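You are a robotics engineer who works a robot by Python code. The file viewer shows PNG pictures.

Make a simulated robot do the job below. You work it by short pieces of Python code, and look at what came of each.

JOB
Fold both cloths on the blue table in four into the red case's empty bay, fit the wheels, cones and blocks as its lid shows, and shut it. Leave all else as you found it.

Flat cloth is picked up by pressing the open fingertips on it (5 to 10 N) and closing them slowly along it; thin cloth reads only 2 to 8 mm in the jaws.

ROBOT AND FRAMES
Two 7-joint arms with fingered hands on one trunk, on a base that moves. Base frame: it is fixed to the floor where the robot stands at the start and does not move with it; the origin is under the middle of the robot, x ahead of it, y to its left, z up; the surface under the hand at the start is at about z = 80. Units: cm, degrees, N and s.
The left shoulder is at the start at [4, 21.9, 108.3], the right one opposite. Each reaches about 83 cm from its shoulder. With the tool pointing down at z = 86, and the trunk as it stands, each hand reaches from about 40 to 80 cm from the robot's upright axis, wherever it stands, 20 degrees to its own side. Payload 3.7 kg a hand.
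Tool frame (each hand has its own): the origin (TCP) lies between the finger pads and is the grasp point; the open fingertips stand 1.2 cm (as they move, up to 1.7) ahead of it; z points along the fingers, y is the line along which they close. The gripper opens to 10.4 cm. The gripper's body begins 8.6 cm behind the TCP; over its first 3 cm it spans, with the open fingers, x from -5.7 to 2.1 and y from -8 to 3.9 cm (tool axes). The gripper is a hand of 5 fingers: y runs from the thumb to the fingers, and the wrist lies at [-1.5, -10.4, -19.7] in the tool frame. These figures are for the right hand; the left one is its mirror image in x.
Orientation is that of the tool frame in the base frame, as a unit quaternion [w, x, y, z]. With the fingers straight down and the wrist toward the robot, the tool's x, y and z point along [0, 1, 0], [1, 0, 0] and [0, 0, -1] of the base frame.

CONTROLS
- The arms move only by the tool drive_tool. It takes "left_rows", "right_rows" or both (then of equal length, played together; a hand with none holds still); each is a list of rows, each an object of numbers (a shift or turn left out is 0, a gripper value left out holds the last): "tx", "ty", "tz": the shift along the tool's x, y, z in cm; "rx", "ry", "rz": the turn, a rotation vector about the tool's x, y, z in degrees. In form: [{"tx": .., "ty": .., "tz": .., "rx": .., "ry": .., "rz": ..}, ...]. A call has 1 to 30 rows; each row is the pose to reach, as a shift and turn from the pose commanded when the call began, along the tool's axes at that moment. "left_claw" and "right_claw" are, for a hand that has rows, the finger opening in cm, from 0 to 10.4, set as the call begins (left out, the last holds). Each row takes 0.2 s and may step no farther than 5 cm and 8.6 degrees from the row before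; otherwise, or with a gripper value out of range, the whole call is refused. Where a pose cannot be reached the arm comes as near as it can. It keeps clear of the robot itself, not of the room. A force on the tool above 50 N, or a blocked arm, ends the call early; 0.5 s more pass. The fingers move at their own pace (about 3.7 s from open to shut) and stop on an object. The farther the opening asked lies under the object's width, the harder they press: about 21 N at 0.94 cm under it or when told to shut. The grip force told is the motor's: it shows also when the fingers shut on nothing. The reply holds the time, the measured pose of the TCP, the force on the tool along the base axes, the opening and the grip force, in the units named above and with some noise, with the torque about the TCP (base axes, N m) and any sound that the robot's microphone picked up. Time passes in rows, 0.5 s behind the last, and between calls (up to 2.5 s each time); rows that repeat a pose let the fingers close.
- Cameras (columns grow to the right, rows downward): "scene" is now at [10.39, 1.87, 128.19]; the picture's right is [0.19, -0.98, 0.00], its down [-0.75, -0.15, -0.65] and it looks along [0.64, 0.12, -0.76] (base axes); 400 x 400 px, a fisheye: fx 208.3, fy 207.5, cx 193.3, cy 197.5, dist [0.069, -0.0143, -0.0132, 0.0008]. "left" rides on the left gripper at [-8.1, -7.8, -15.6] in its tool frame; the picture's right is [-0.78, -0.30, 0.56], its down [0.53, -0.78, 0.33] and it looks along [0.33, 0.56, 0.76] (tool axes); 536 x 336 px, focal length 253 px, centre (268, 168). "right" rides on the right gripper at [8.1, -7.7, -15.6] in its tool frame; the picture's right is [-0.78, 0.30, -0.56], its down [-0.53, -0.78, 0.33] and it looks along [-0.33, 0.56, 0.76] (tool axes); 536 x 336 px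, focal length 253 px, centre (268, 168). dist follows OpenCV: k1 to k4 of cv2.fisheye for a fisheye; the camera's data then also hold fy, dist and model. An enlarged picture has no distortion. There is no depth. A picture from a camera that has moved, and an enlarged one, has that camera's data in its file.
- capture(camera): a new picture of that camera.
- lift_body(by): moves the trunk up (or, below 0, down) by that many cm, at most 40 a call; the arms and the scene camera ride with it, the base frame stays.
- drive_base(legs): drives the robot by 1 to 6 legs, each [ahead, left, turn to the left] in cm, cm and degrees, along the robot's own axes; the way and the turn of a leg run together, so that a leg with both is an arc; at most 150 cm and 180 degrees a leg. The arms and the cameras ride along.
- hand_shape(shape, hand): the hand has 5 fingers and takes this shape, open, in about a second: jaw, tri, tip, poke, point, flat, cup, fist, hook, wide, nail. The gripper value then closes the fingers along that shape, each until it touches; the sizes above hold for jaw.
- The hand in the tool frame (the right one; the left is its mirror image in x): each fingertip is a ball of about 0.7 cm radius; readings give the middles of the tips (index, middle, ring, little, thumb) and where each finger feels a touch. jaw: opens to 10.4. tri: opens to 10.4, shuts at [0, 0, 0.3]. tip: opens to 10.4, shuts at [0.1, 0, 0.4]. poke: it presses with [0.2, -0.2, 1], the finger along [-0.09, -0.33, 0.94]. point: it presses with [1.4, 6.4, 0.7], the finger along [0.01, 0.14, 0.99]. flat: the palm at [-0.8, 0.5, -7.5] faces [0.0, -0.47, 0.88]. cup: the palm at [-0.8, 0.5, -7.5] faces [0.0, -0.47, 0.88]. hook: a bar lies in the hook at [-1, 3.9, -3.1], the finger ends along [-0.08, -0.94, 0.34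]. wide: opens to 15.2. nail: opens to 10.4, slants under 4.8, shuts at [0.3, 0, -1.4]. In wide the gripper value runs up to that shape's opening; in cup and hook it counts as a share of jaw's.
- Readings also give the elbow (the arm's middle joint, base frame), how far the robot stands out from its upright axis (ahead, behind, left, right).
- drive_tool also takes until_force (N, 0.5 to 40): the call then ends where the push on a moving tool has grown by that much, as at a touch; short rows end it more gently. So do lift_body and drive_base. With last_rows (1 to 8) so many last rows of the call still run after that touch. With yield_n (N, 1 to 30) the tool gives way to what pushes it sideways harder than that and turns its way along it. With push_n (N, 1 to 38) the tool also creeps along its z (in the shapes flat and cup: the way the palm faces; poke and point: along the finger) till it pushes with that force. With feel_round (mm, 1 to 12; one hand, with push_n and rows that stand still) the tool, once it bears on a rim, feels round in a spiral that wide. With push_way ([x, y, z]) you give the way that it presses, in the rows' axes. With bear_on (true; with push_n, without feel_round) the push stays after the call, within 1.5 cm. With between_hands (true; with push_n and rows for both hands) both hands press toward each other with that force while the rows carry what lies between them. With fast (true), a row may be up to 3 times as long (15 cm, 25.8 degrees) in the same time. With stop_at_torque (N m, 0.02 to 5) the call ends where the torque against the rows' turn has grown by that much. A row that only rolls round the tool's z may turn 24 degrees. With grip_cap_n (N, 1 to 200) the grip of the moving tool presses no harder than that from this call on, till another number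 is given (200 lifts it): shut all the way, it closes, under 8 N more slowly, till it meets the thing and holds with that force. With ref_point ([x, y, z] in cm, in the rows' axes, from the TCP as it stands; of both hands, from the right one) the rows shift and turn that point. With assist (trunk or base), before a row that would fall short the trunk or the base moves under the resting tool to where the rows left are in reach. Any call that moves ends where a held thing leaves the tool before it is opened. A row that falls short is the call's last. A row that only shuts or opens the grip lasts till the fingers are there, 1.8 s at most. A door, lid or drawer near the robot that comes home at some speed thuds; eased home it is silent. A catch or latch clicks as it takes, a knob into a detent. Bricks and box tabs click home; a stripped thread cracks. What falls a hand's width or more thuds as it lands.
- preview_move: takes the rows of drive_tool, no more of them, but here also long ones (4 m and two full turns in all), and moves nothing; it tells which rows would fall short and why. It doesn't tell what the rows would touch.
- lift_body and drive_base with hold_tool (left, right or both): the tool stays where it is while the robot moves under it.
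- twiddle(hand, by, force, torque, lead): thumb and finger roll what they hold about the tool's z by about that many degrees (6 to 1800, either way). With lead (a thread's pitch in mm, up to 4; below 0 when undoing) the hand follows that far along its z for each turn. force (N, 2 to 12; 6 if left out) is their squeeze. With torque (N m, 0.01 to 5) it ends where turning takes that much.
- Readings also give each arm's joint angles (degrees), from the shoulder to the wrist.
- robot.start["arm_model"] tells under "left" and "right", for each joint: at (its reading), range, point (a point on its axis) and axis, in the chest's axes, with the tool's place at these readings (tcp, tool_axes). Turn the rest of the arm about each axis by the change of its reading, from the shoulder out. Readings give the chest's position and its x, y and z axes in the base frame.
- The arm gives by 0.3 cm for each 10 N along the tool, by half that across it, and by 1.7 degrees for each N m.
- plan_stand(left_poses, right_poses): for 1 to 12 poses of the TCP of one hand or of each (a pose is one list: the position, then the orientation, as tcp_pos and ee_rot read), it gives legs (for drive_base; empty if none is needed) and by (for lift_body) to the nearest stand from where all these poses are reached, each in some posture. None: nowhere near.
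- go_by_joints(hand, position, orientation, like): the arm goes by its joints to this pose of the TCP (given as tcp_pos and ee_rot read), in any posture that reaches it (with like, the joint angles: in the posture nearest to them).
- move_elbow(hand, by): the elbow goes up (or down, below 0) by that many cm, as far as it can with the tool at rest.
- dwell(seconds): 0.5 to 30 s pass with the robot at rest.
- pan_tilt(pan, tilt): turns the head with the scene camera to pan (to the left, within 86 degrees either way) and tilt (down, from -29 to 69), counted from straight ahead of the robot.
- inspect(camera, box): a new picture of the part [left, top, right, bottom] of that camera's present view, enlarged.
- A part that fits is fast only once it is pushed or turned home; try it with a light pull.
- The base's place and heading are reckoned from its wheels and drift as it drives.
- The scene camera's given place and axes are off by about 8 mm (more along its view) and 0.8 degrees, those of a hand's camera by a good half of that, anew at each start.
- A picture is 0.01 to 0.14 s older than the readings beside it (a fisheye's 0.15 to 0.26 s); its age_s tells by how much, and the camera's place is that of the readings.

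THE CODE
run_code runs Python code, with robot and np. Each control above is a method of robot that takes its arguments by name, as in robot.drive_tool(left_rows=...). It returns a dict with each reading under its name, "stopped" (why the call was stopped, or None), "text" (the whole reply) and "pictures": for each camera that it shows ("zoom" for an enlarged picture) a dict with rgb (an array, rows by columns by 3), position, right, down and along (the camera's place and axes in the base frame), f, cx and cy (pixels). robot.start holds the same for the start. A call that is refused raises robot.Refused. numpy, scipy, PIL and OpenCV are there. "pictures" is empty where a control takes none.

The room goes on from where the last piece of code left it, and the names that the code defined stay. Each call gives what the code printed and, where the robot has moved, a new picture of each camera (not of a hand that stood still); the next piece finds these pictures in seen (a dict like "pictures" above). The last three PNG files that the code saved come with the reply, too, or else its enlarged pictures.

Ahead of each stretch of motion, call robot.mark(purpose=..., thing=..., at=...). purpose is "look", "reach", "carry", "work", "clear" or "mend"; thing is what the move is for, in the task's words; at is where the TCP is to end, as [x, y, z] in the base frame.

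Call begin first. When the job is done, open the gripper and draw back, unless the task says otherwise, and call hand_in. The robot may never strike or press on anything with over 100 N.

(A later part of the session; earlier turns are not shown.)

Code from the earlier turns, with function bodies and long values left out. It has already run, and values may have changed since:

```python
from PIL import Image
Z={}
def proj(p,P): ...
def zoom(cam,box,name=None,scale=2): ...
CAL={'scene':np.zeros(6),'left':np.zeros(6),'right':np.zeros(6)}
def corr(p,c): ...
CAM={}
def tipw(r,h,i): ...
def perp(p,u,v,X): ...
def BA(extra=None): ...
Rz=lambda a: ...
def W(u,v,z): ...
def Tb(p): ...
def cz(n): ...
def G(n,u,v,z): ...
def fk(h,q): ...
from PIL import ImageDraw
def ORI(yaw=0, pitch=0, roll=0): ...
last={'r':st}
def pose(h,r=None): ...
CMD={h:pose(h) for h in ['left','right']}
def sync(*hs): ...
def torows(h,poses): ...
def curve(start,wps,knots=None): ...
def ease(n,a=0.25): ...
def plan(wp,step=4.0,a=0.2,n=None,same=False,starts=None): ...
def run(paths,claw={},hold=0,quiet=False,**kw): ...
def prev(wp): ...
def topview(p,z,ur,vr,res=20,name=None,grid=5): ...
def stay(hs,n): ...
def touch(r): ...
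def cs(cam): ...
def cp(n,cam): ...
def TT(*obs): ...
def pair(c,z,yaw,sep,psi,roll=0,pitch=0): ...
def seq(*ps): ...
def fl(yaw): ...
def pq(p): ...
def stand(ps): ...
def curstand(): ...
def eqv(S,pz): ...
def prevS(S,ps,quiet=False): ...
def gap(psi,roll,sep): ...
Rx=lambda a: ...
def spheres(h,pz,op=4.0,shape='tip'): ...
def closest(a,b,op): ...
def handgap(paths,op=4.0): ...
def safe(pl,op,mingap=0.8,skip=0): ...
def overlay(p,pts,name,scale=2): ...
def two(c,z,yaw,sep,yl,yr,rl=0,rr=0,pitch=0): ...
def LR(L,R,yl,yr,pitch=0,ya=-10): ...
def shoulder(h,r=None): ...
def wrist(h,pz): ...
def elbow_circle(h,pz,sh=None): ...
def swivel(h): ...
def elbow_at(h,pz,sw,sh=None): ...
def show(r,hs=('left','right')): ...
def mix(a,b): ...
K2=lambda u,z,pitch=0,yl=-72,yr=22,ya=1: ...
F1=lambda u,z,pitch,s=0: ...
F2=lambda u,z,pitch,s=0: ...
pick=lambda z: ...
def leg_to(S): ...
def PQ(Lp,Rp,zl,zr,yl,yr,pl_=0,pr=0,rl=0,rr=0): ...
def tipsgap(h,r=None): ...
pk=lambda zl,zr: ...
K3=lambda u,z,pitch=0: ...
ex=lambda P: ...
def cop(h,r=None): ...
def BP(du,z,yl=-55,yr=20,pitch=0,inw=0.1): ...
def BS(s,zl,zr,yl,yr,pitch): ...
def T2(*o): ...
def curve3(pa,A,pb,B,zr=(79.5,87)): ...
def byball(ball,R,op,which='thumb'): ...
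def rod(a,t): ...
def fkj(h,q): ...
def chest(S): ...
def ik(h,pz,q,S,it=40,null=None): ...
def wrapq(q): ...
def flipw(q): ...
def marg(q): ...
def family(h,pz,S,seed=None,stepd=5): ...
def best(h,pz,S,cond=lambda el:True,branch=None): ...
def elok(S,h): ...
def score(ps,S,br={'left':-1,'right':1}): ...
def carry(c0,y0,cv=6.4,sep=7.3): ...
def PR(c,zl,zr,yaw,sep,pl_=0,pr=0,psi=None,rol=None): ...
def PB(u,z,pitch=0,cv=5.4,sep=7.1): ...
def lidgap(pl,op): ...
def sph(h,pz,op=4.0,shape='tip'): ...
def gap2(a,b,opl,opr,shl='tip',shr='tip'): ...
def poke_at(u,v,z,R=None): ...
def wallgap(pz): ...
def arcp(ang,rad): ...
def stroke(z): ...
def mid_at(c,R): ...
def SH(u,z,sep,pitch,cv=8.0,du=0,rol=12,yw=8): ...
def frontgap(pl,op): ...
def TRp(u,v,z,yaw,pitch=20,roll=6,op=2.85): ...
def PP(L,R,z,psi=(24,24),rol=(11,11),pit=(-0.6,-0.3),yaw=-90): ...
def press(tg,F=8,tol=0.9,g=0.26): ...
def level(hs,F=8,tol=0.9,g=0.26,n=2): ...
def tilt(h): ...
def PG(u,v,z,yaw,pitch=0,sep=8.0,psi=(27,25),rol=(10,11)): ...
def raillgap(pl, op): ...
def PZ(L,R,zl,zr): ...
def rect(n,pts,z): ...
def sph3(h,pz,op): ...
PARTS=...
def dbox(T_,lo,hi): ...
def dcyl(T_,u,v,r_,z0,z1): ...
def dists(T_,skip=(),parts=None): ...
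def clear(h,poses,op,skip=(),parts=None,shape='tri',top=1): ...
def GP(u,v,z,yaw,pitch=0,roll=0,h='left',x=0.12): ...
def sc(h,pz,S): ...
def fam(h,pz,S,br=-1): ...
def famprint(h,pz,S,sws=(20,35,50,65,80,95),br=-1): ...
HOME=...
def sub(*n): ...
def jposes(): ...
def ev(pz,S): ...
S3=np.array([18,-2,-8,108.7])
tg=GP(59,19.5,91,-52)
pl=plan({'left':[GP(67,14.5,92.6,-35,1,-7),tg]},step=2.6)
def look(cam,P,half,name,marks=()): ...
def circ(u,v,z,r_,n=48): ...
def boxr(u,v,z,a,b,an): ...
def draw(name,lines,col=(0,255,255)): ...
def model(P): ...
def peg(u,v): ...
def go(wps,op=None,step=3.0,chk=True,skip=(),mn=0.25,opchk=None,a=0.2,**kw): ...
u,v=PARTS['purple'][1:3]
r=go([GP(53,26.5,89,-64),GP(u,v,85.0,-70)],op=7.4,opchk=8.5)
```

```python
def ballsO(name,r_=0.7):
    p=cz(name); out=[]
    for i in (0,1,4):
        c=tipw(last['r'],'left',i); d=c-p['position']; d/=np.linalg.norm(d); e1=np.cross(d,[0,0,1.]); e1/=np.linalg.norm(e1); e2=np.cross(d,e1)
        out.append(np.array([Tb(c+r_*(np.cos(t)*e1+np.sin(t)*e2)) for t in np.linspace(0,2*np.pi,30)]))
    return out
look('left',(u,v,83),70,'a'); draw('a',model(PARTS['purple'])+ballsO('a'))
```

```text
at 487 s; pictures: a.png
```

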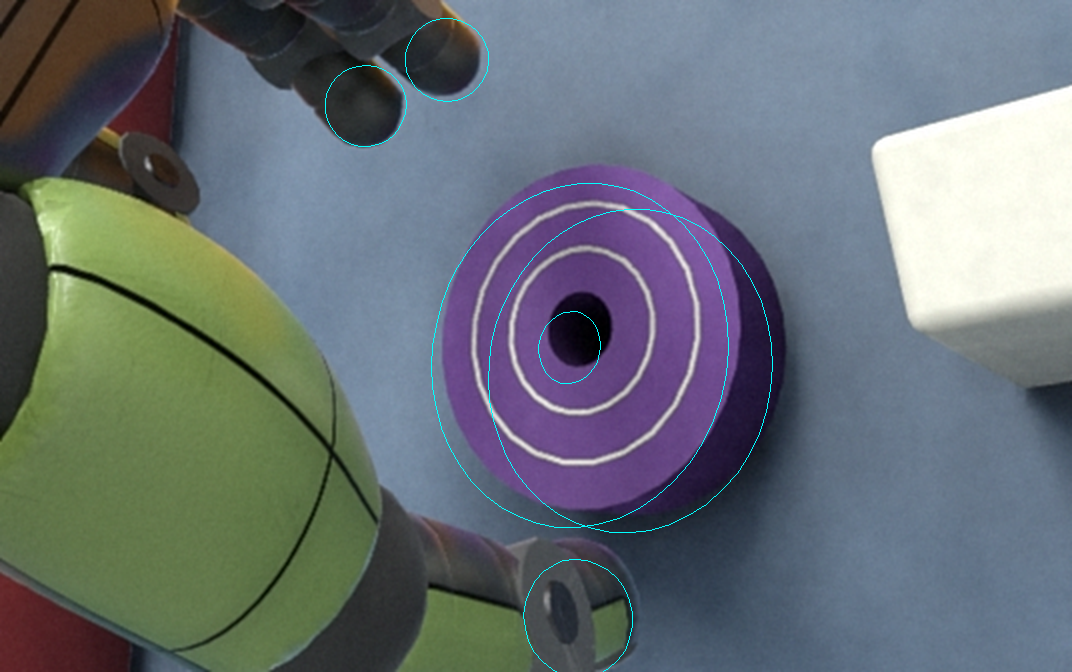

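```python
P_=G('a',580,329,82.15); print(P_); PARTS['purple'][1:3]=P_[:2]; u,v=P_[:2]
r=go([GP(u,v,83.6,-70,x=0.08),GP(u,v,81.6,-70,x=0.08)],step=1.5,skip=('purple','table'),opchk=7.4,chk=False)
if not r['stopped'] and np.linalg.norm(r['left_force'])<2.5:
    r=run(stay(['left'],4),claw={'left':4.6},grip_cap_n=9); print(r['left_fingertips']); touch(r)
look('left',(u,v,82),70,'a'); draw('a',model(['w',u,v,80.28,0])+ballsO('a'))
```

```text
[50.18 29.18 82.15]
rows 3 clear [(3.8, 'white', 8), (7.96, 'front', 22)] elbow 50.8
t 487.7 stopped None []
  left T [50.13 29.06 81.93] F [ 0.07 -0.63  0.1 ] open 7.34 grip 0.2 q [57.0, 106.3, -79.0, 125.7, 119.7, -43.8, -61.4] elb [ 23.24  50.77 113.  ]
t 489.8 stopped None []
  left T [50.1  29.   81.98] F [ 0.56 -0.23 -0.2 ] open 5.05 grip 9.3 q [57.0, 106.3, -78.9, 125.8, 119.6, -43.7, -61.2] elb [ 23.24  50.77 113.  ]
[[-0.89, 3.24, 0.44], [0.95, 3.19, 0.4], [2.54, -0.52, -6.49], [3.74, -0.61, -7.07], [0.03, -3.44, 0.39]]
left_mean force: [0.21, -0.4, 0.09]
left_moment: [0.0, 0.07, -0.06]
left_touch: [[-0.64, 2.72, 0.43], [0.86, 2.76, 0.41], -, -, [0.05, -2.85, 0.28]]
right_mean force: [0.51, -0.36, 0.72]
right_moment: [0.01, 0.09, 0.03]
at 490 s; pictures: scene, left, a.png
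```

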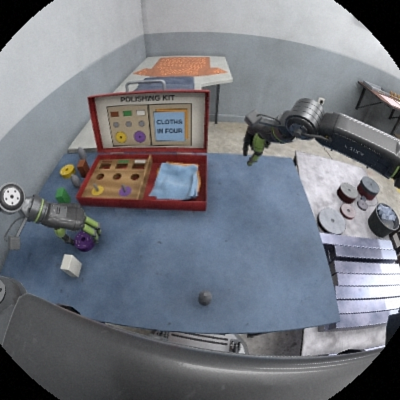

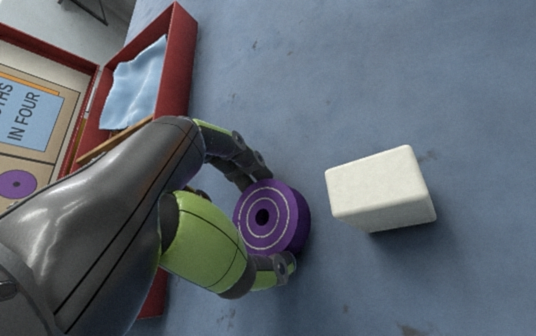

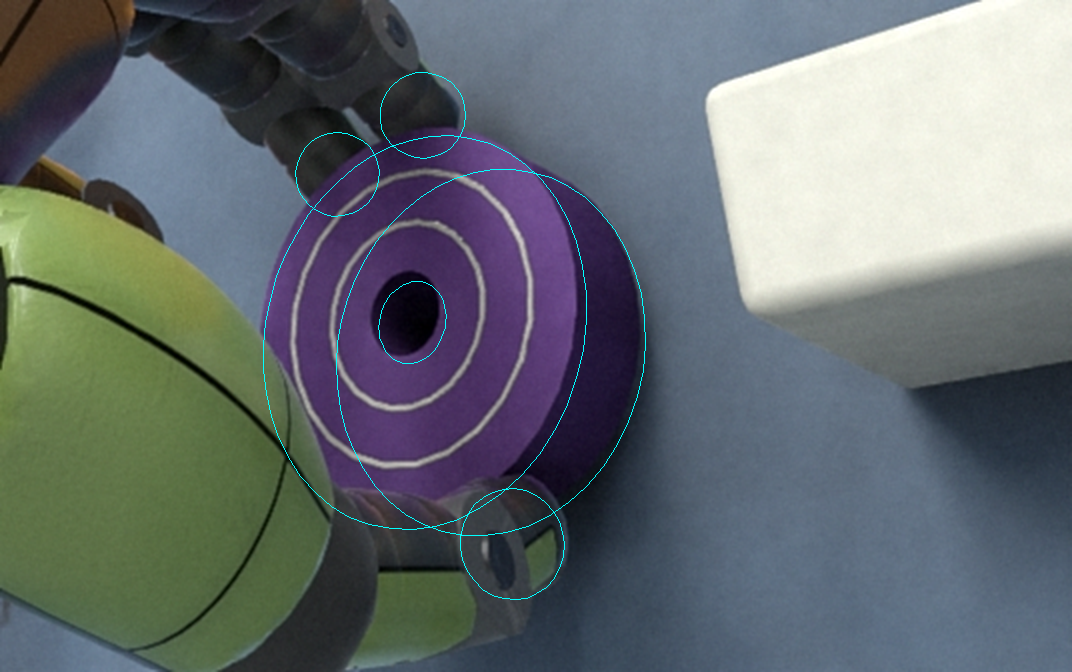

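```python
def inhand(P): p,R=pose('left'); return R.T@(W(*P)-p)
def AT(P,R,o): return (W(*P)-R@o,R)
OBJ=inhand(G('a',406,313,82.15)); print(OBJ)
pk=PARTS.pop('purple')
robot.mark(purpose='carry',thing='purple wheel',at=W(67.65,21.3,84).round(1).tolist())
r=go([AT((u+0.3,v-0.1,85.5),ORI(-70),OBJ),AT((56,26.5,90.3),ORI(-66),OBJ),AT((67.55,21.3,91.6),ORI(-58),OBJ)],step=3.0,skip=('table',),opchk=5.7)
look('left',(67.6,21.3,86),70,'a'); draw('a',peg(67.65,21.3)+[circ(*Tb(pose('left')[0]+pose('left')[1]@OBJ),0.6)])
```

```text
[ 0.19  0.04 -0.17]
rows 12 clear [(3.77, 'white', 25), (5.08, 'ppeg', 16)] elbow 51.0
gap min 28.31
every row is in reach
t 492.7 stopped None []
  left T [67.35 21.14 91.47] F [ 0.23 -0.36 -0.3 ] open 5.05 grip 8.9 q [68.1, 72.7, -59.0, 106.0, 98.9, -66.2, -20.5] elb [ 39.28  47.3  105.69]
at 493 s; pictures: scene, left, a.png
```

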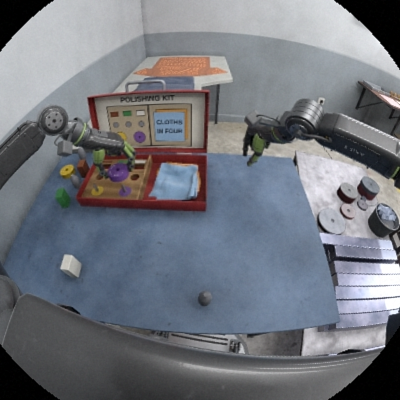

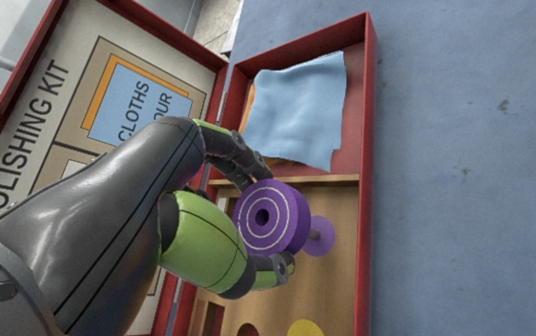

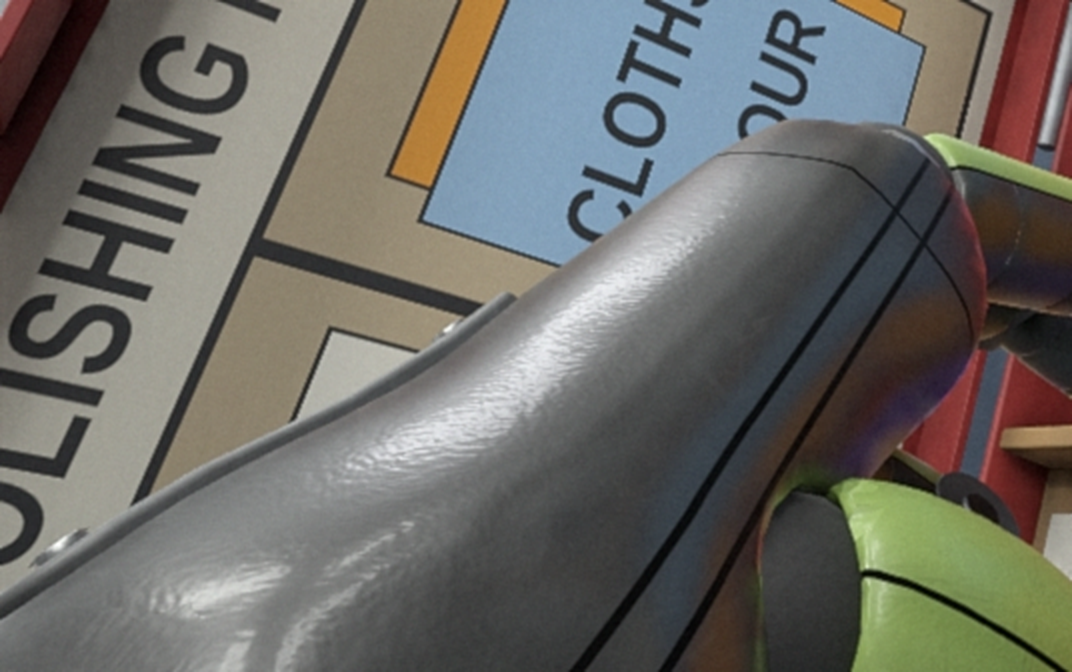

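```python
def look(cam,P,half,name,marks=()):
    full=corr(robot.capture(camera=cam)['pictures'][cam],CAL[cam])
    c=proj(full,W(*P)); Wd,Hh=(400,400) if cam=='scene' else (536,336); hw=half*(1 if cam=='scene' else 536/336)
    x0=int(np.clip(c[0]-hw,0,Wd-2*hw)); y0=int(np.clip(c[1]-half,0,Hh-2*half))
    CAM[name]=cam; zoom(cam,[x0,y0,x0+2*hw,y0+2*half],name,2)
    if len(marks): draw(name,marks)
def held(): p,R=pose('left'); return Tb(p+R@OBJ)
look('scene',(67.6,21.3,87),28,'c',peg(67.65,21.3)+[circ(*held(),0.6)])
look('left',(67.6,21.3,86),45,'a',peg(67.65,21.3)+[circ(*held(),0.6)]); print(held())
```

```text
[67.54 21.21 91.64]
at 493 s; pictures: c.png, a.png
```

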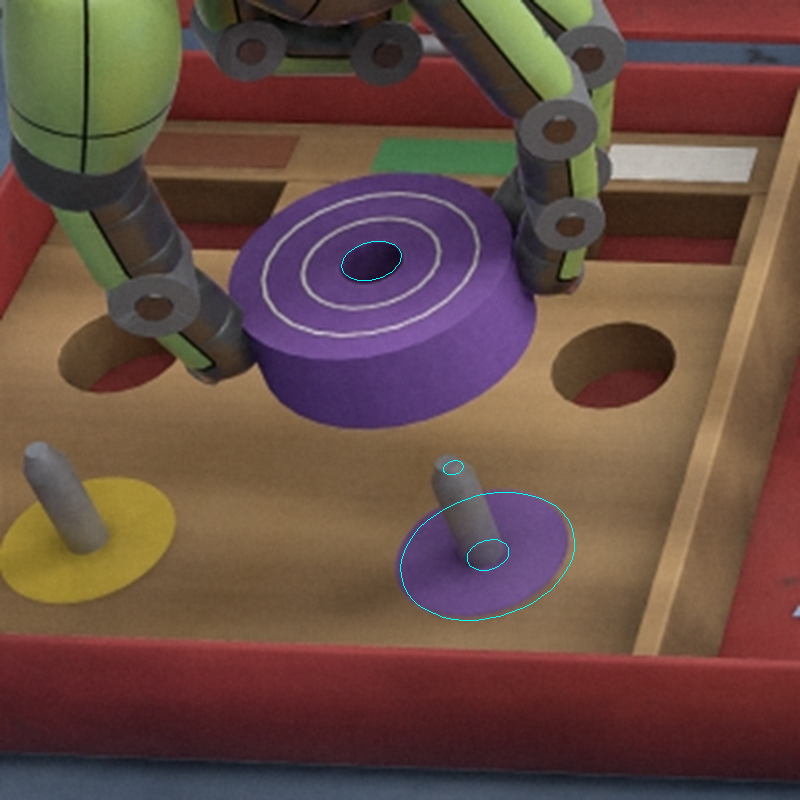

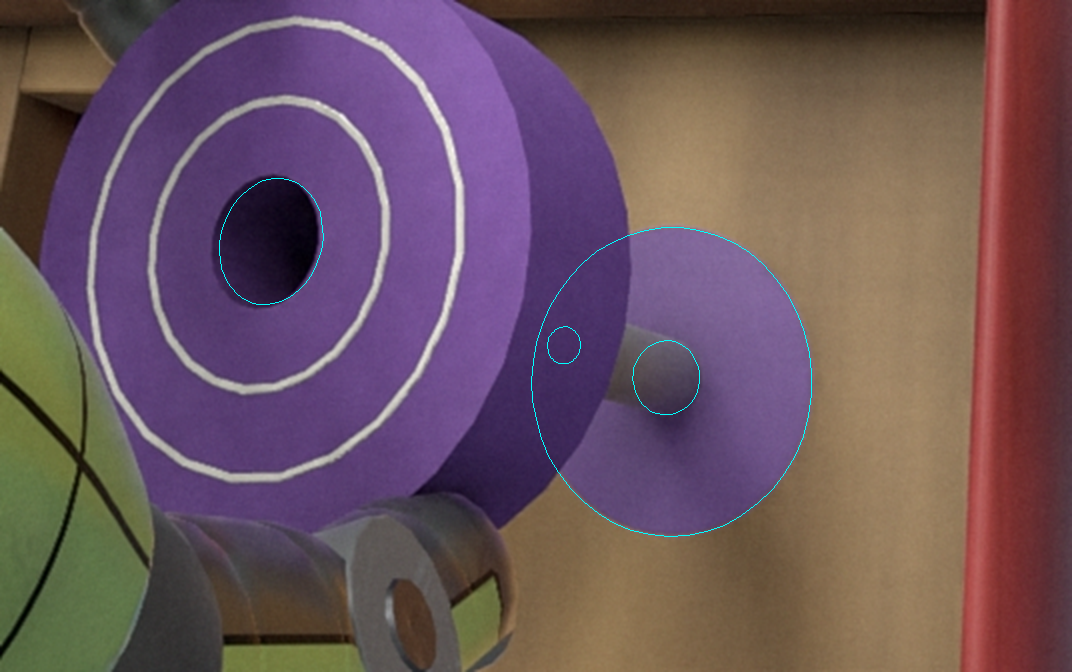

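```python
def down(P,R,z1,z2,F=3,dz=0.45):
    # quick to z1 (object reference point), then feel down to z2
    r=run(plan({'left':[AT((P[0],P[1],z1),R,OBJ)]},step=1.8),quiet=True)
    if r['stopped']: show(r,('left',)); return r
    n=int(np.ceil((z1-z2)/dz))
    r=run({'left':[AT((P[0],P[1],z),R,OBJ) for z in np.linspace(z1,z2,n+1)[1:]]},until_force=F); print('held',held()); return r
OBJ=inhand(G('a',267,241,held()[2])); print(OBJ)
r=down((67.68,21.37),ORI(-58),87.8,83.9)
look('left',(67.6,21.3,84),70,'a'); look('scene',(67.6,21.3,84),28,'c')
```

```text
[ 0.23  0.06 -0.17]
t 496.2 stopped stopped in row 9 (left hand): the force on the tool changed by as much as was asked; the commanded pose now lies on the row's line, as far along as the tool got []
  left T [67.53 21.19 84.25] F [ 0.47 -0.21  1.1 ] open 5.02 grip 9.2 q [59.2, 72.4, -61.8, 104.9, 95.4, -56.3, -24.4] elb [ 38.76  47.32 104.  ]
held [67.75 21.26 84.42]
at 496 s; pictures: scene, left, a.png, c.png
```

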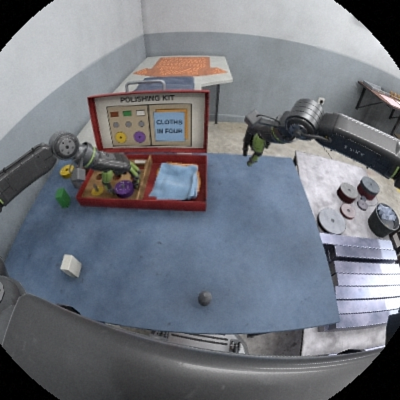

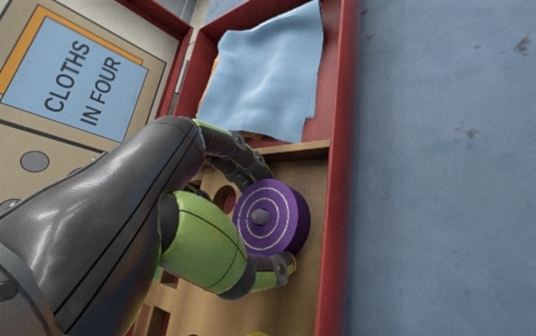

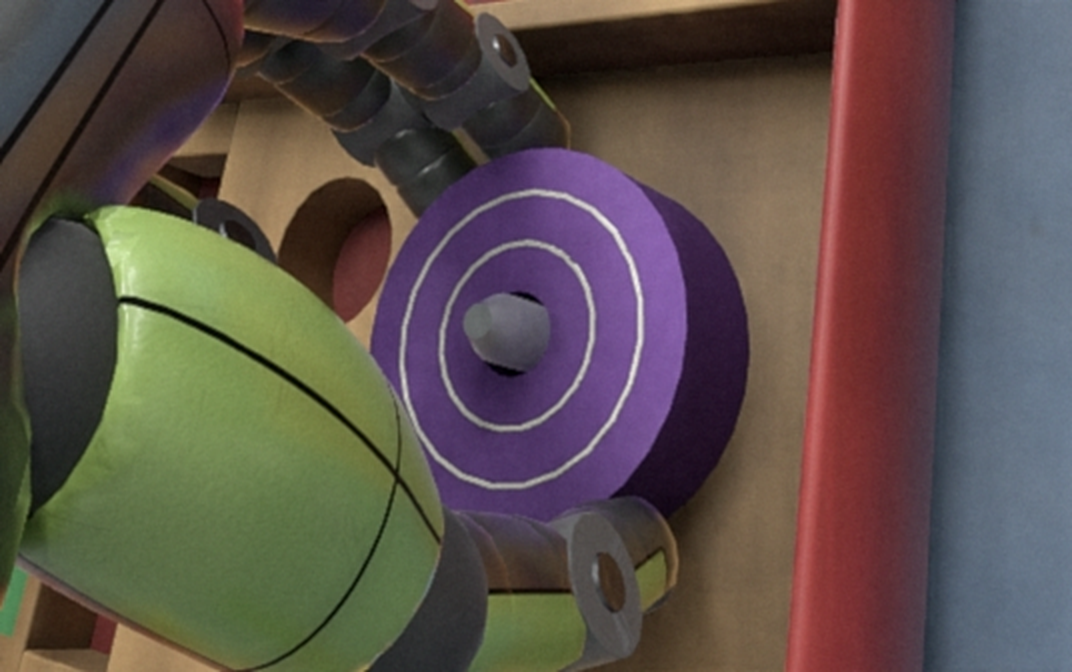

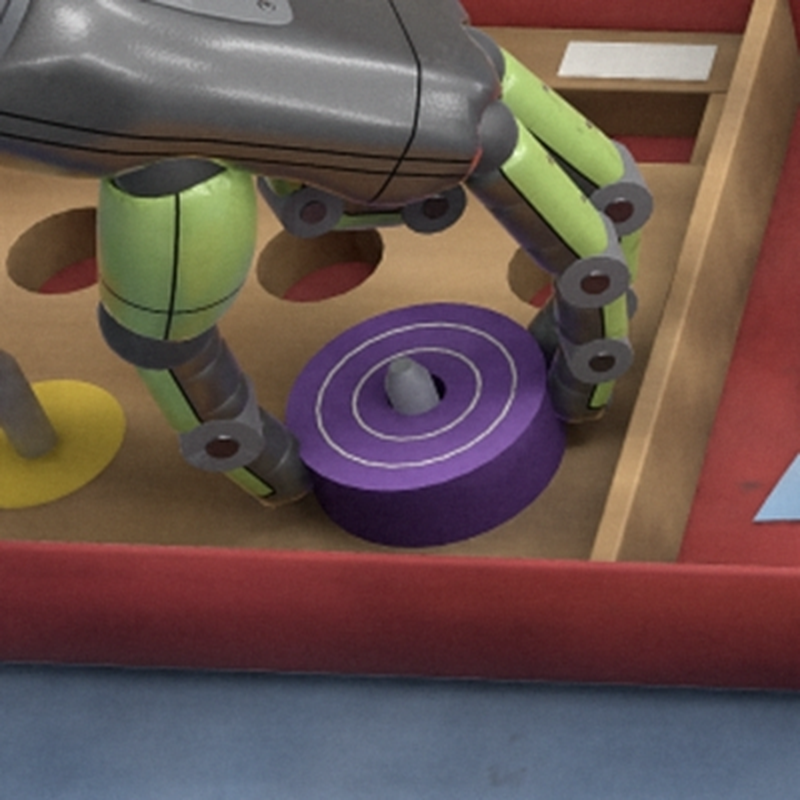

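```python
def letgo(op,up=4.0,hold=3):
    p,R=CMD['left']
    pl={'left':[(p,R)]*hold+plan({'left':[(p+[0,0,up],R)]},step=1.6,a=0.25)['left']}
    return run(pl,claw={'left':op},grip_cap_n=200)
PARTS['purple']=HOME['purple']
robot.mark(purpose='clear',thing='purple wheel',at=W(67.6,21.3,88).round(1).tolist())
r=letgo(6.4,3.5)
u,v=PARTS['yellow'][1:3]
robot.mark(purpose='reach',thing='yellow wheel',at=W(u,v,82).round(1).tolist())
if not r['stopped']: r=go([GP(69.5,28,90.5,-38),GP(75.5,43,90.5,5),GP(u,v,85.6,20,x=0.08)],op=7.4,step=3.2,skip=('table',))
look('scene',(67.6,21.3,84),28,'c'); look('left',(u,v,83),80,'a'); draw('a',model(['w',u,v,80.35,0])+ballsO('a'))
```

```text
t 498.4 stopped None []
  left T [67.46 21.1  87.7 ] F [ 0.33 -0.38 -0.3 ] open 6.41 grip 0.1 q [62.5, 72.7, -59.5, 105.9, 96.7, -61.1, -22.4] elb [ 38.97  47.3  104.7 ]
rows 15 clear [(2.92, 'front', 6), (2.94, 'div', 2)] elbow 49.3
gap min 29.72
every row is in reach
t 501.9 stopped None []
  left T [77.8  48.19 85.95] F [ 0.09 -0.53 -0.1 ] open 7.37 grip 0.1 q [64.2, 75.1, -62.1, 77.0, 63.4, -59.2, 33.4] elb [ 37.97  47.91 105.39]
at 502 s; pictures: scene, left, c.png, a.png
```

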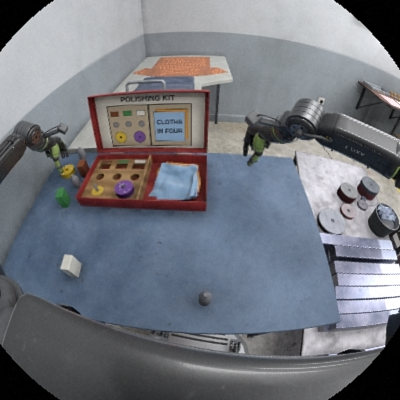

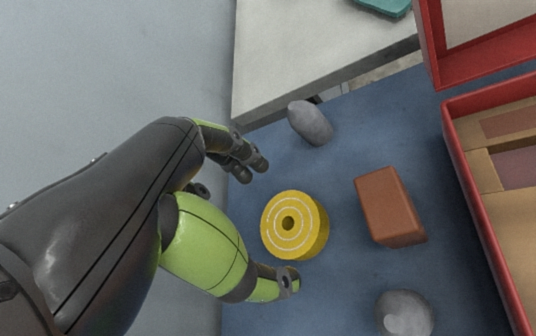

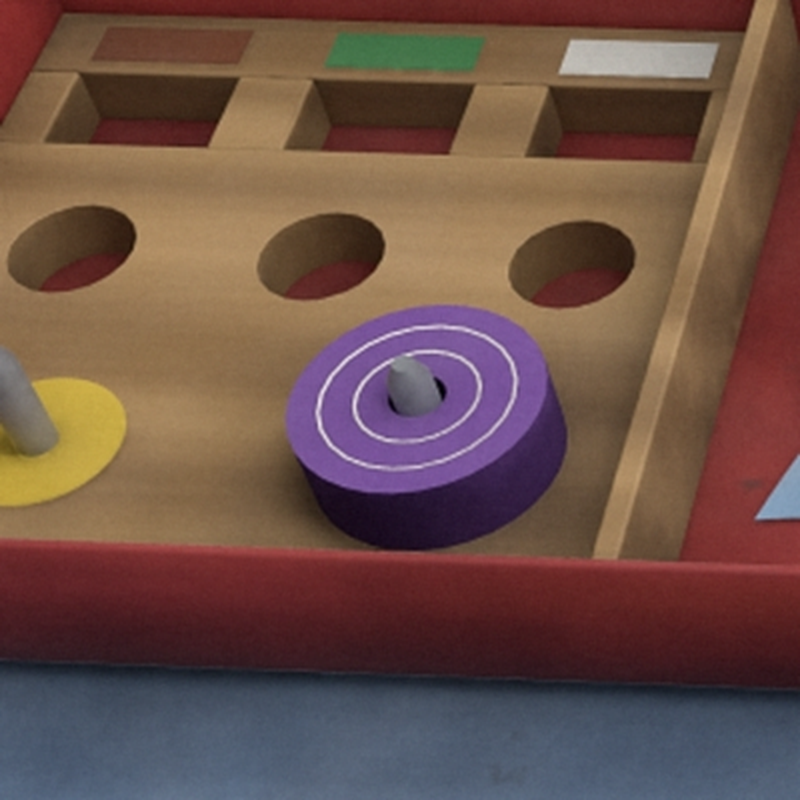

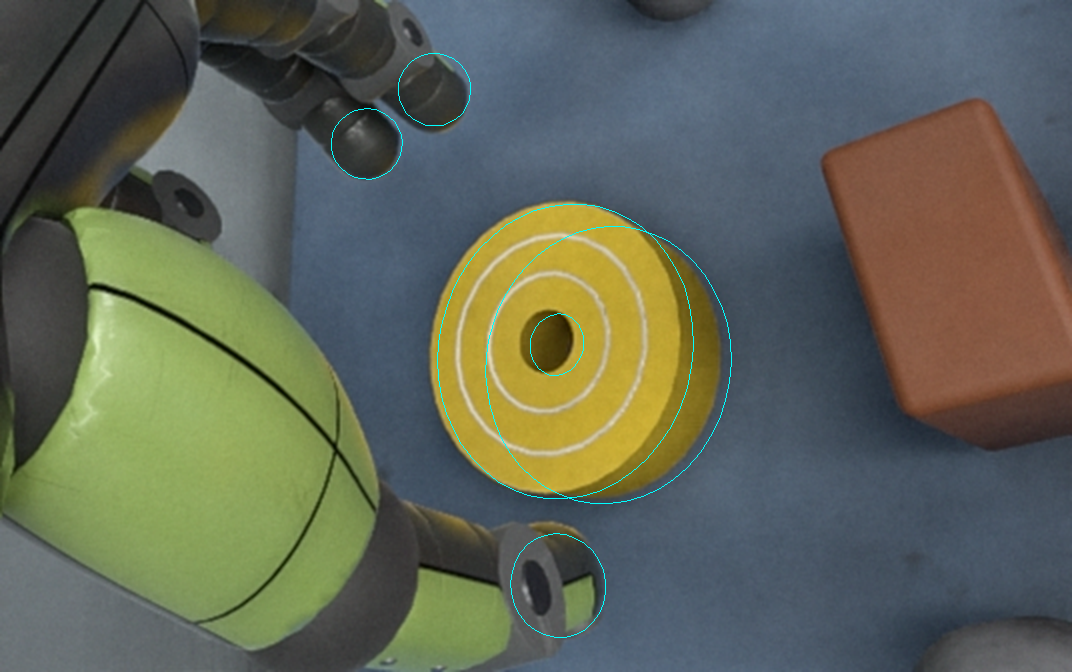

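```python
Z['Ly']=Z['a']; CAM['Ly']='left'
look('scene',(78,46,83),22,'c')
look('left',(86.4,45.4,83),40,'b'); draw('b',model(PARTS['cone2']))
look('left',(74.5,40.5,84),88,'d'); draw('d',model(PARTS['cone1'])+model(PARTS['brown']))
```

```text
at 502 s; pictures: c.png, b.png, d.png
```

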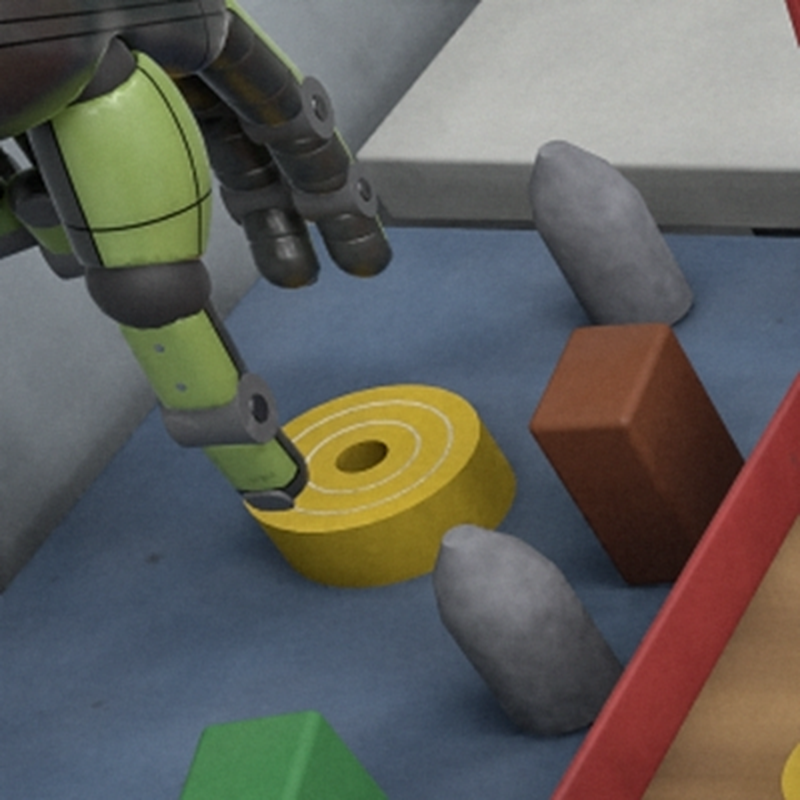

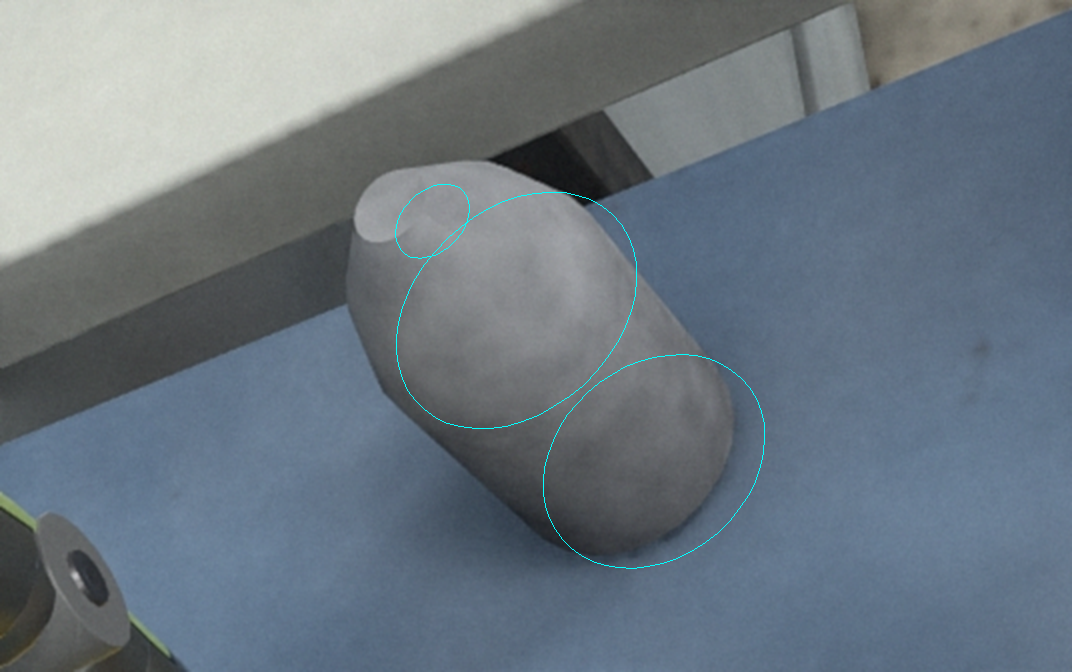

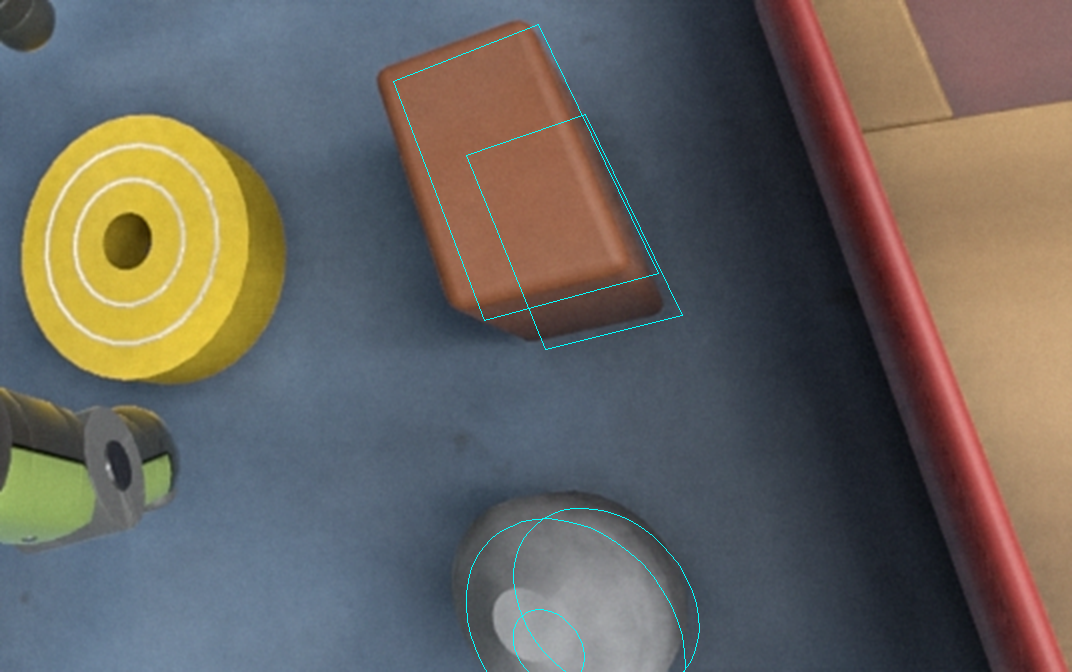

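```python
print('yellow',T2(('Ly',547,341),('c',361,455)),G('Ly',547,341,82.1))
print('cone2',T2(('b',390,206),('c',553,148)),G('b',390,206,85.55))
print('cone1',T2(('d',527,624),('c',459,535)),G('d',527,624,85.55))
print('brown',T2(('d',452,312),('c',528,428)),T2(('d',630,272),('c',628,431)),rect('d',[(450,313),(374,72),(523,17),(634,273)],85.35))
P_=G('Ly',547,341,82.1); u,v=P_[:2]; PARTS['yellow'][1:3]=u,v
PARTS['cone2'][1:3]=G('b',390,206,85.55)[:2]; PARTS['cone1'][1:3]=G('d',527,624,85.55)[:2]
c_=rect('d',[(450,313),(374,72),(523,17),(634,273)],85.35); PARTS['brown'][1:3]=c_[0]; print(PARTS)
r=go([GP(u,v,83.6,20,x=0.08),GP(u,v,81.6,20,x=0.08)],step=1.5,skip=('yellow','table'),opchk=7.4,chk=False)
if not r['stopped'] and np.linalg.norm(r['left_force'])<2.5:
    r=run(stay(['left'],3),claw={'left':4.6},grip_cap_n=9); print(r['left_fingertips']); touch(r)
look('left',(u,v,82),60,'a'); draw('a',model(['w',u,v,80.23,0]))
```

```text
yellow (array([78.12, 48.76, 81.73]), [0.03, 0.03]) [78.02 48.58 82.1 ]
cone2 (array([87.29, 46.13, 84.91]), [0.02, 0.02]) [86.73 45.82 85.55]
cone1 (array([71.66, 41.13, 85.32]), [0.0, 0.0]) [71.69 41.09 85.55]
brown (array([75.61, 41.4 , 85.16]), [0.04, 0.04]) (array([75.95, 39.07, 84.9 ]), [0.02, 0.02]) (array([77.68, 40.49]), np.float64(3.98), np.float64(8.5), np.float64(2.43), np.float64(-81.8))
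{'yellow': ['w', np.float64(78.02187607802777), np.float64(48.57780451661207), 80.15, 0], 'cone0': ['c', 38.35, -3.38, 80.15, 0], 'cone1': ['c', np.float64(71.68947806872657), np.float64(41.090281193759544), 80.15, 0], 'cone2': ['c', np.float64(86.72953118255846), np.float64(45.81532480839315), 80.15, 0], 'white': ['b', 42.3, 29.65, 80.15, 3.5], 'green': ['b', 63.9, 42.22, 80.15, 15.2], 'brown': ['b', np.float64(77.68), np.float64(40.49), 80.15, 10.6], 'purple': ['w', 67.65, 21.3, 82.26, 0]}
rows 4 clear [(3.01, 'cone2', 3), (3.09, 'cone1', 7)] elbow 47.8
t 503.2 stopped None []
  left T [77.98 48.47 81.89] F [ 0.18 -0.55  0.  ] open 7.37 grip 0.1 q [59.8, 73.9, -63.2, 74.7, 62.5, -53.3, 34.6] elb [ 38.22  47.65 104.32]
t 504.7 stopped None []
  left T [77.97 48.47 81.89] F [ 0.09 -0.53  0.2 ] open 5.1 grip 9.0 q [59.8, 73.9, -63.2, 74.7, 62.5, -53.3, 34.6] elb [ 38.22  47.65 104.32]
[[-0.91, 3.27, 0.38], [0.88, 3.32, 0.35], [2.57, -0.76, -6.28], [3.52, -0.71, -6.93], [0.01, -3.35, 0.21]]
left_mean force: [0.17, -0.44, 0.11]
left_moment: [0.06, 0.04, 0.03]
left_touch: [[-0.91, 2.73, 0.41], [0.72, 2.88, 0.39], -, -, [-0.11, -2.76, 0.31]]
right_mean force: [0.48, -0.48, 0.55]
right_moment: [0.03, 0.1, 0.05]
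at 505 s; pictures: scene, left, a.png
```

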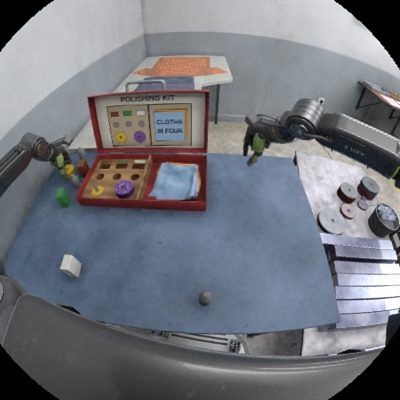

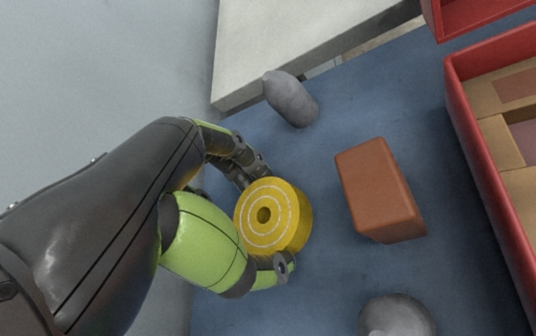

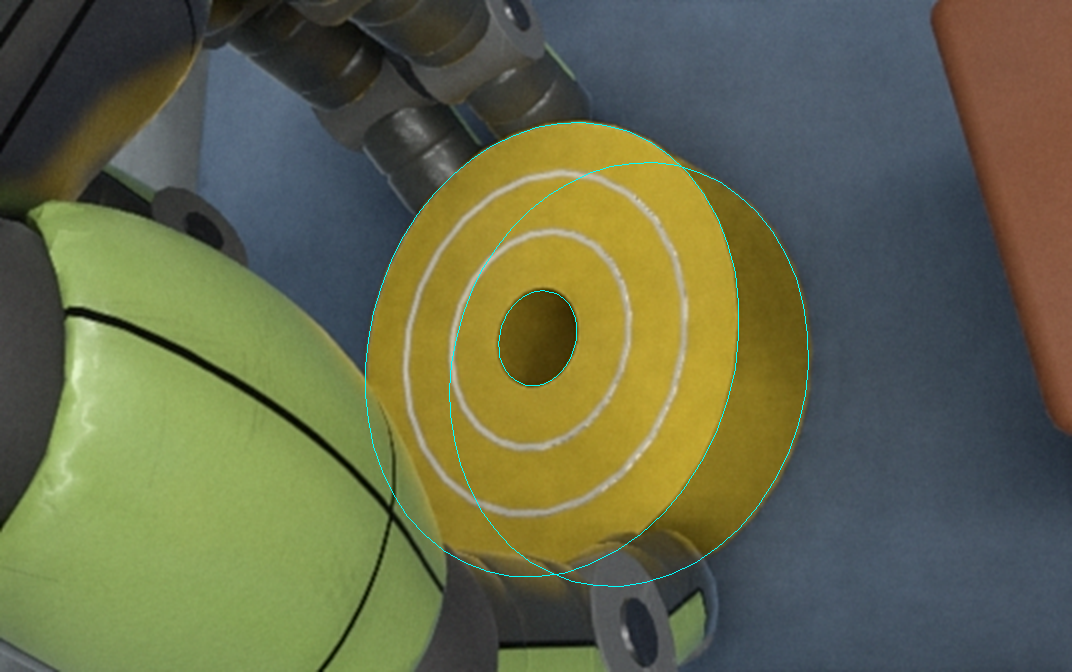

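```python
OBJ=inhand(G('a',538,337,82.1)); print(OBJ)
PARTS.pop('yellow')
robot.mark(purpose='carry',thing='yellow wheel',at=W(67.7,30.8,84).round(1).tolist())
wps=[AT((u,v,86.0),ORI(21),OBJ),AT((75.5,44.5,90.3),ORI(28),OBJ),AT((67.7,30.85,91.0),ORI(46),OBJ)]
def objclear(wps,r_,zoff,step=3.0):
    pl=plan({'left':wps},step=step); o=[]
    for p,R in pl['left']:
        c=Tb(p+R@OBJ)+[0,0,zoff]; T_=circ(*c,r_,16); D=dists(np.vstack([T_,c]),('table','tray')); k=min(D,key=lambda k:D[k].min()); o.append((round(float(D[k].min()),1),k))
    return min(o)
oc=objclear(wps,2.87,-1.87); print(oc)
if oc[0]>1: r=go(wps,step=3.0,skip=('table',),opchk=5.7)
look('scene',(67.7,30.8,87),28,'c',peg(67.7,30.8)+[circ(*held(),0.6)])
look('left',(67.7,30.8,86),45,'a',peg(67.7,30.8)+[circ(*held(),0.6)]); print(held())
```

```text
[ 0.06  0.09 -0.21]
(3.1, 'brown')
rows 13 clear [(3.48, 'cone2', 3), (3.57, 'cone1', 6)] elbow 48.5
gap min 25.8
every row is in reach
t 507.7 stopped None []
  left T [67.66 30.72 90.79] F [ 0.33 -0.38 -0.3 ] open 5.05 grip 9.3 q [68.2, 69.3, -60.8, 118.4, 49.1, -105.4, 91.4] elb [ 40.81  46.37 105.01]
[67.68 30.83 91.  ]
at 508 s; pictures: scene, left, c.png, a.png
```

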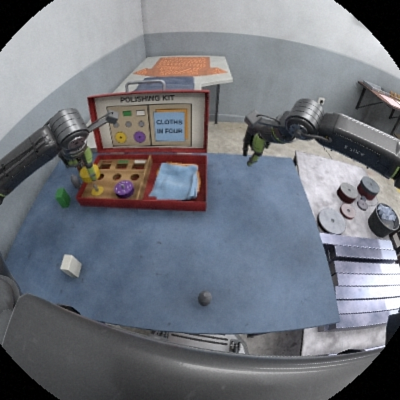

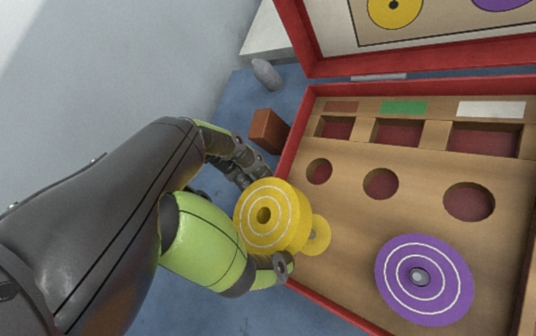

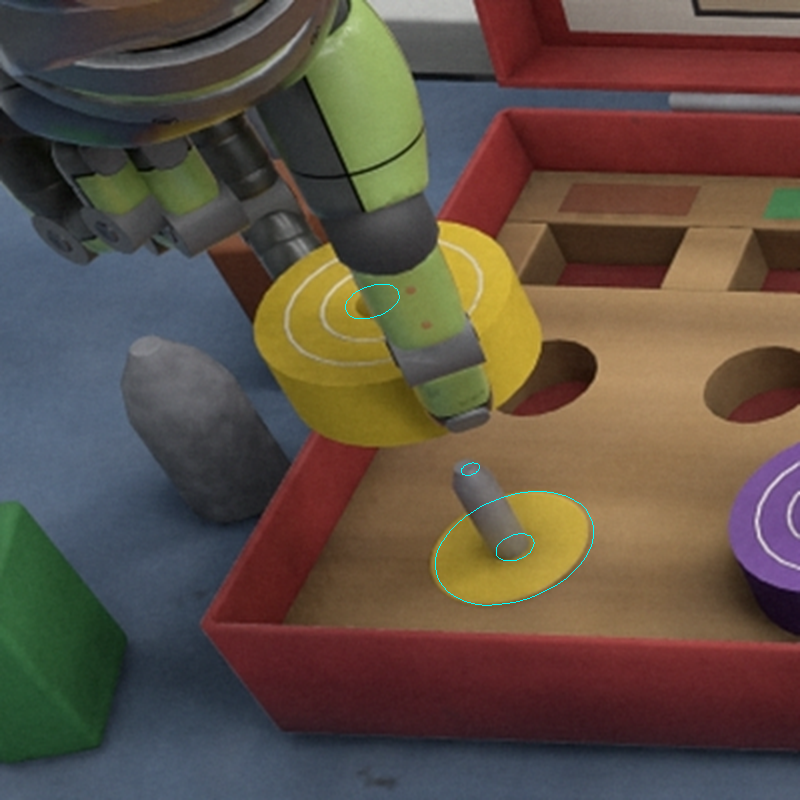

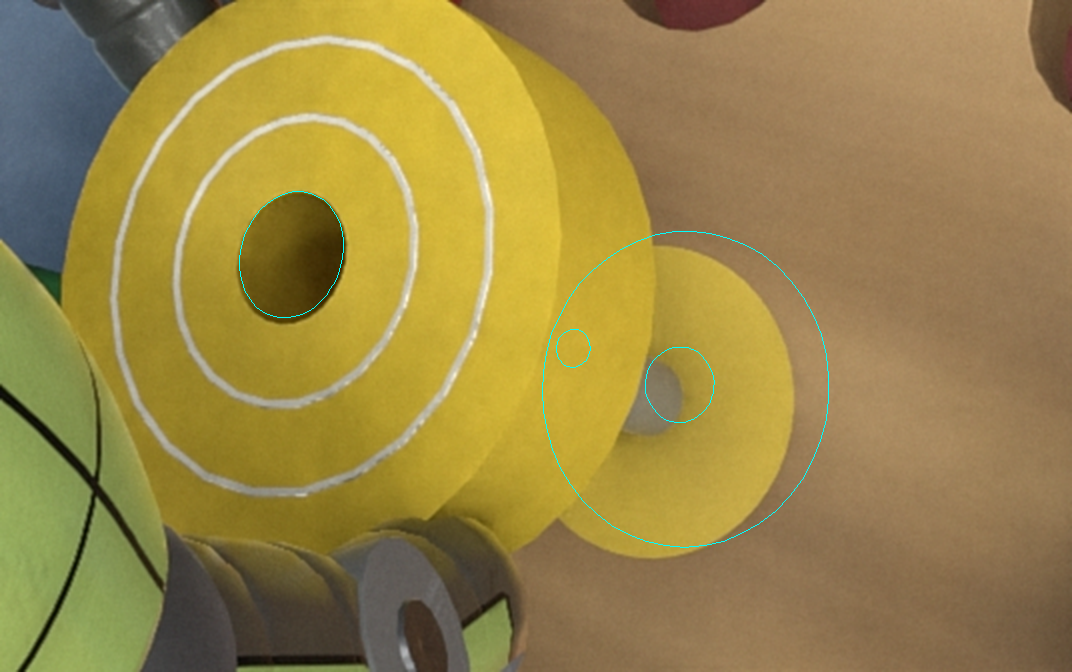

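```python
for z in (82.1,82.26,82.45): print(z,G('a',648,400,z))
OBJ=inhand(G('a',292,257,held()[2])); print(OBJ,held())
pe=G('a',648,400,82.26)
CAM['T1']='left'; zoom('left',[296,84,536,234],'T1',2)
topview(cz('T1'),82.26,(70,84),(15,37),res=45,name='tt',grid=1);
```

```text
82.1 [67.36 31.23 82.1 ]
82.26 [67.37 31.15 82.26]
82.45 [67.37 31.05 82.45]
[ 0.06  0.05 -0.21] [67.66 30.8  91.  ]
at 508 s; pictures: T1.png, tt.png
```

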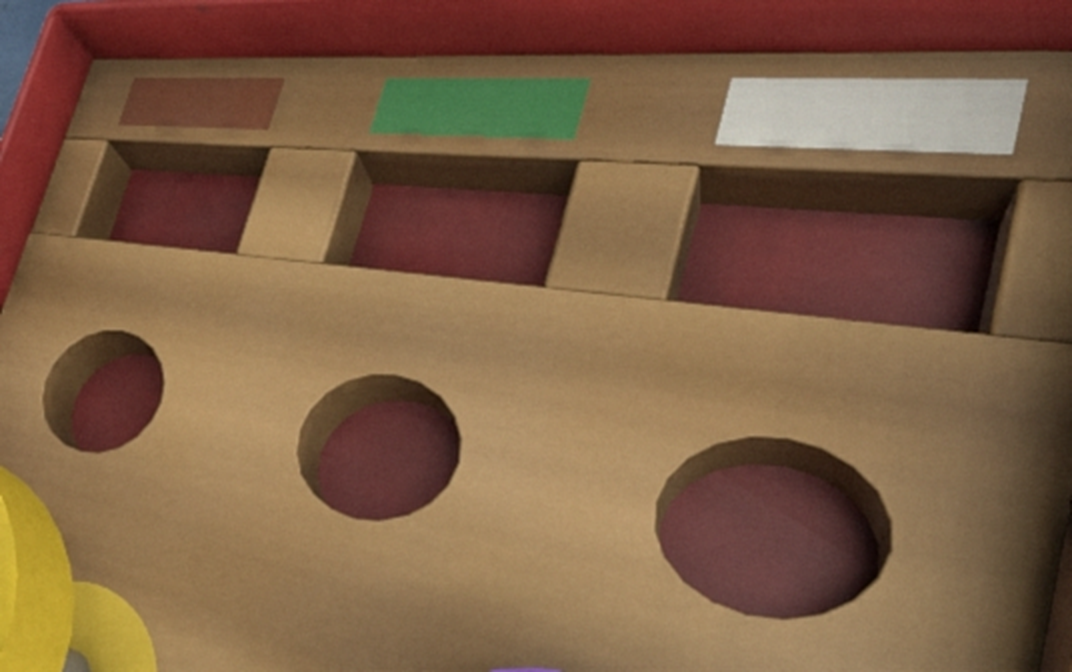

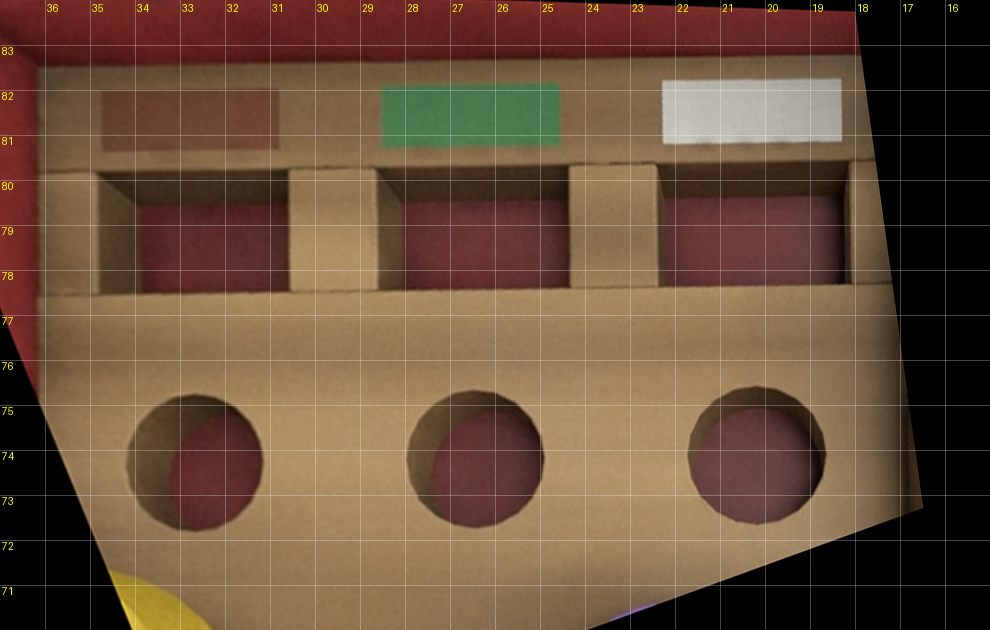

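```python
r=down((67.39,31.12),ORI(46),87.8,83.9)
look('left',(67.4,31.1,84),70,'a'); look('scene',(67.6,29,84),28,'c')
```

```text
t 511.0 stopped stopped in row 9 (left hand): the force on the tool changed by as much as was asked; the commanded pose now lies on the row's line, as far along as the tool got []
  left T [67.42 30.94 84.18] F [ 0.18 -0.55  0.3 ] open 5.05 grip 8.6 q [59.7, 69.8, -64.0, 117.8, 42.9, -97.8, 96.2] elb [ 39.95  46.57 103.3 ]
held [67.42 31.02 84.39]
at 511 s; pictures: scene, left, a.png, c.png
```

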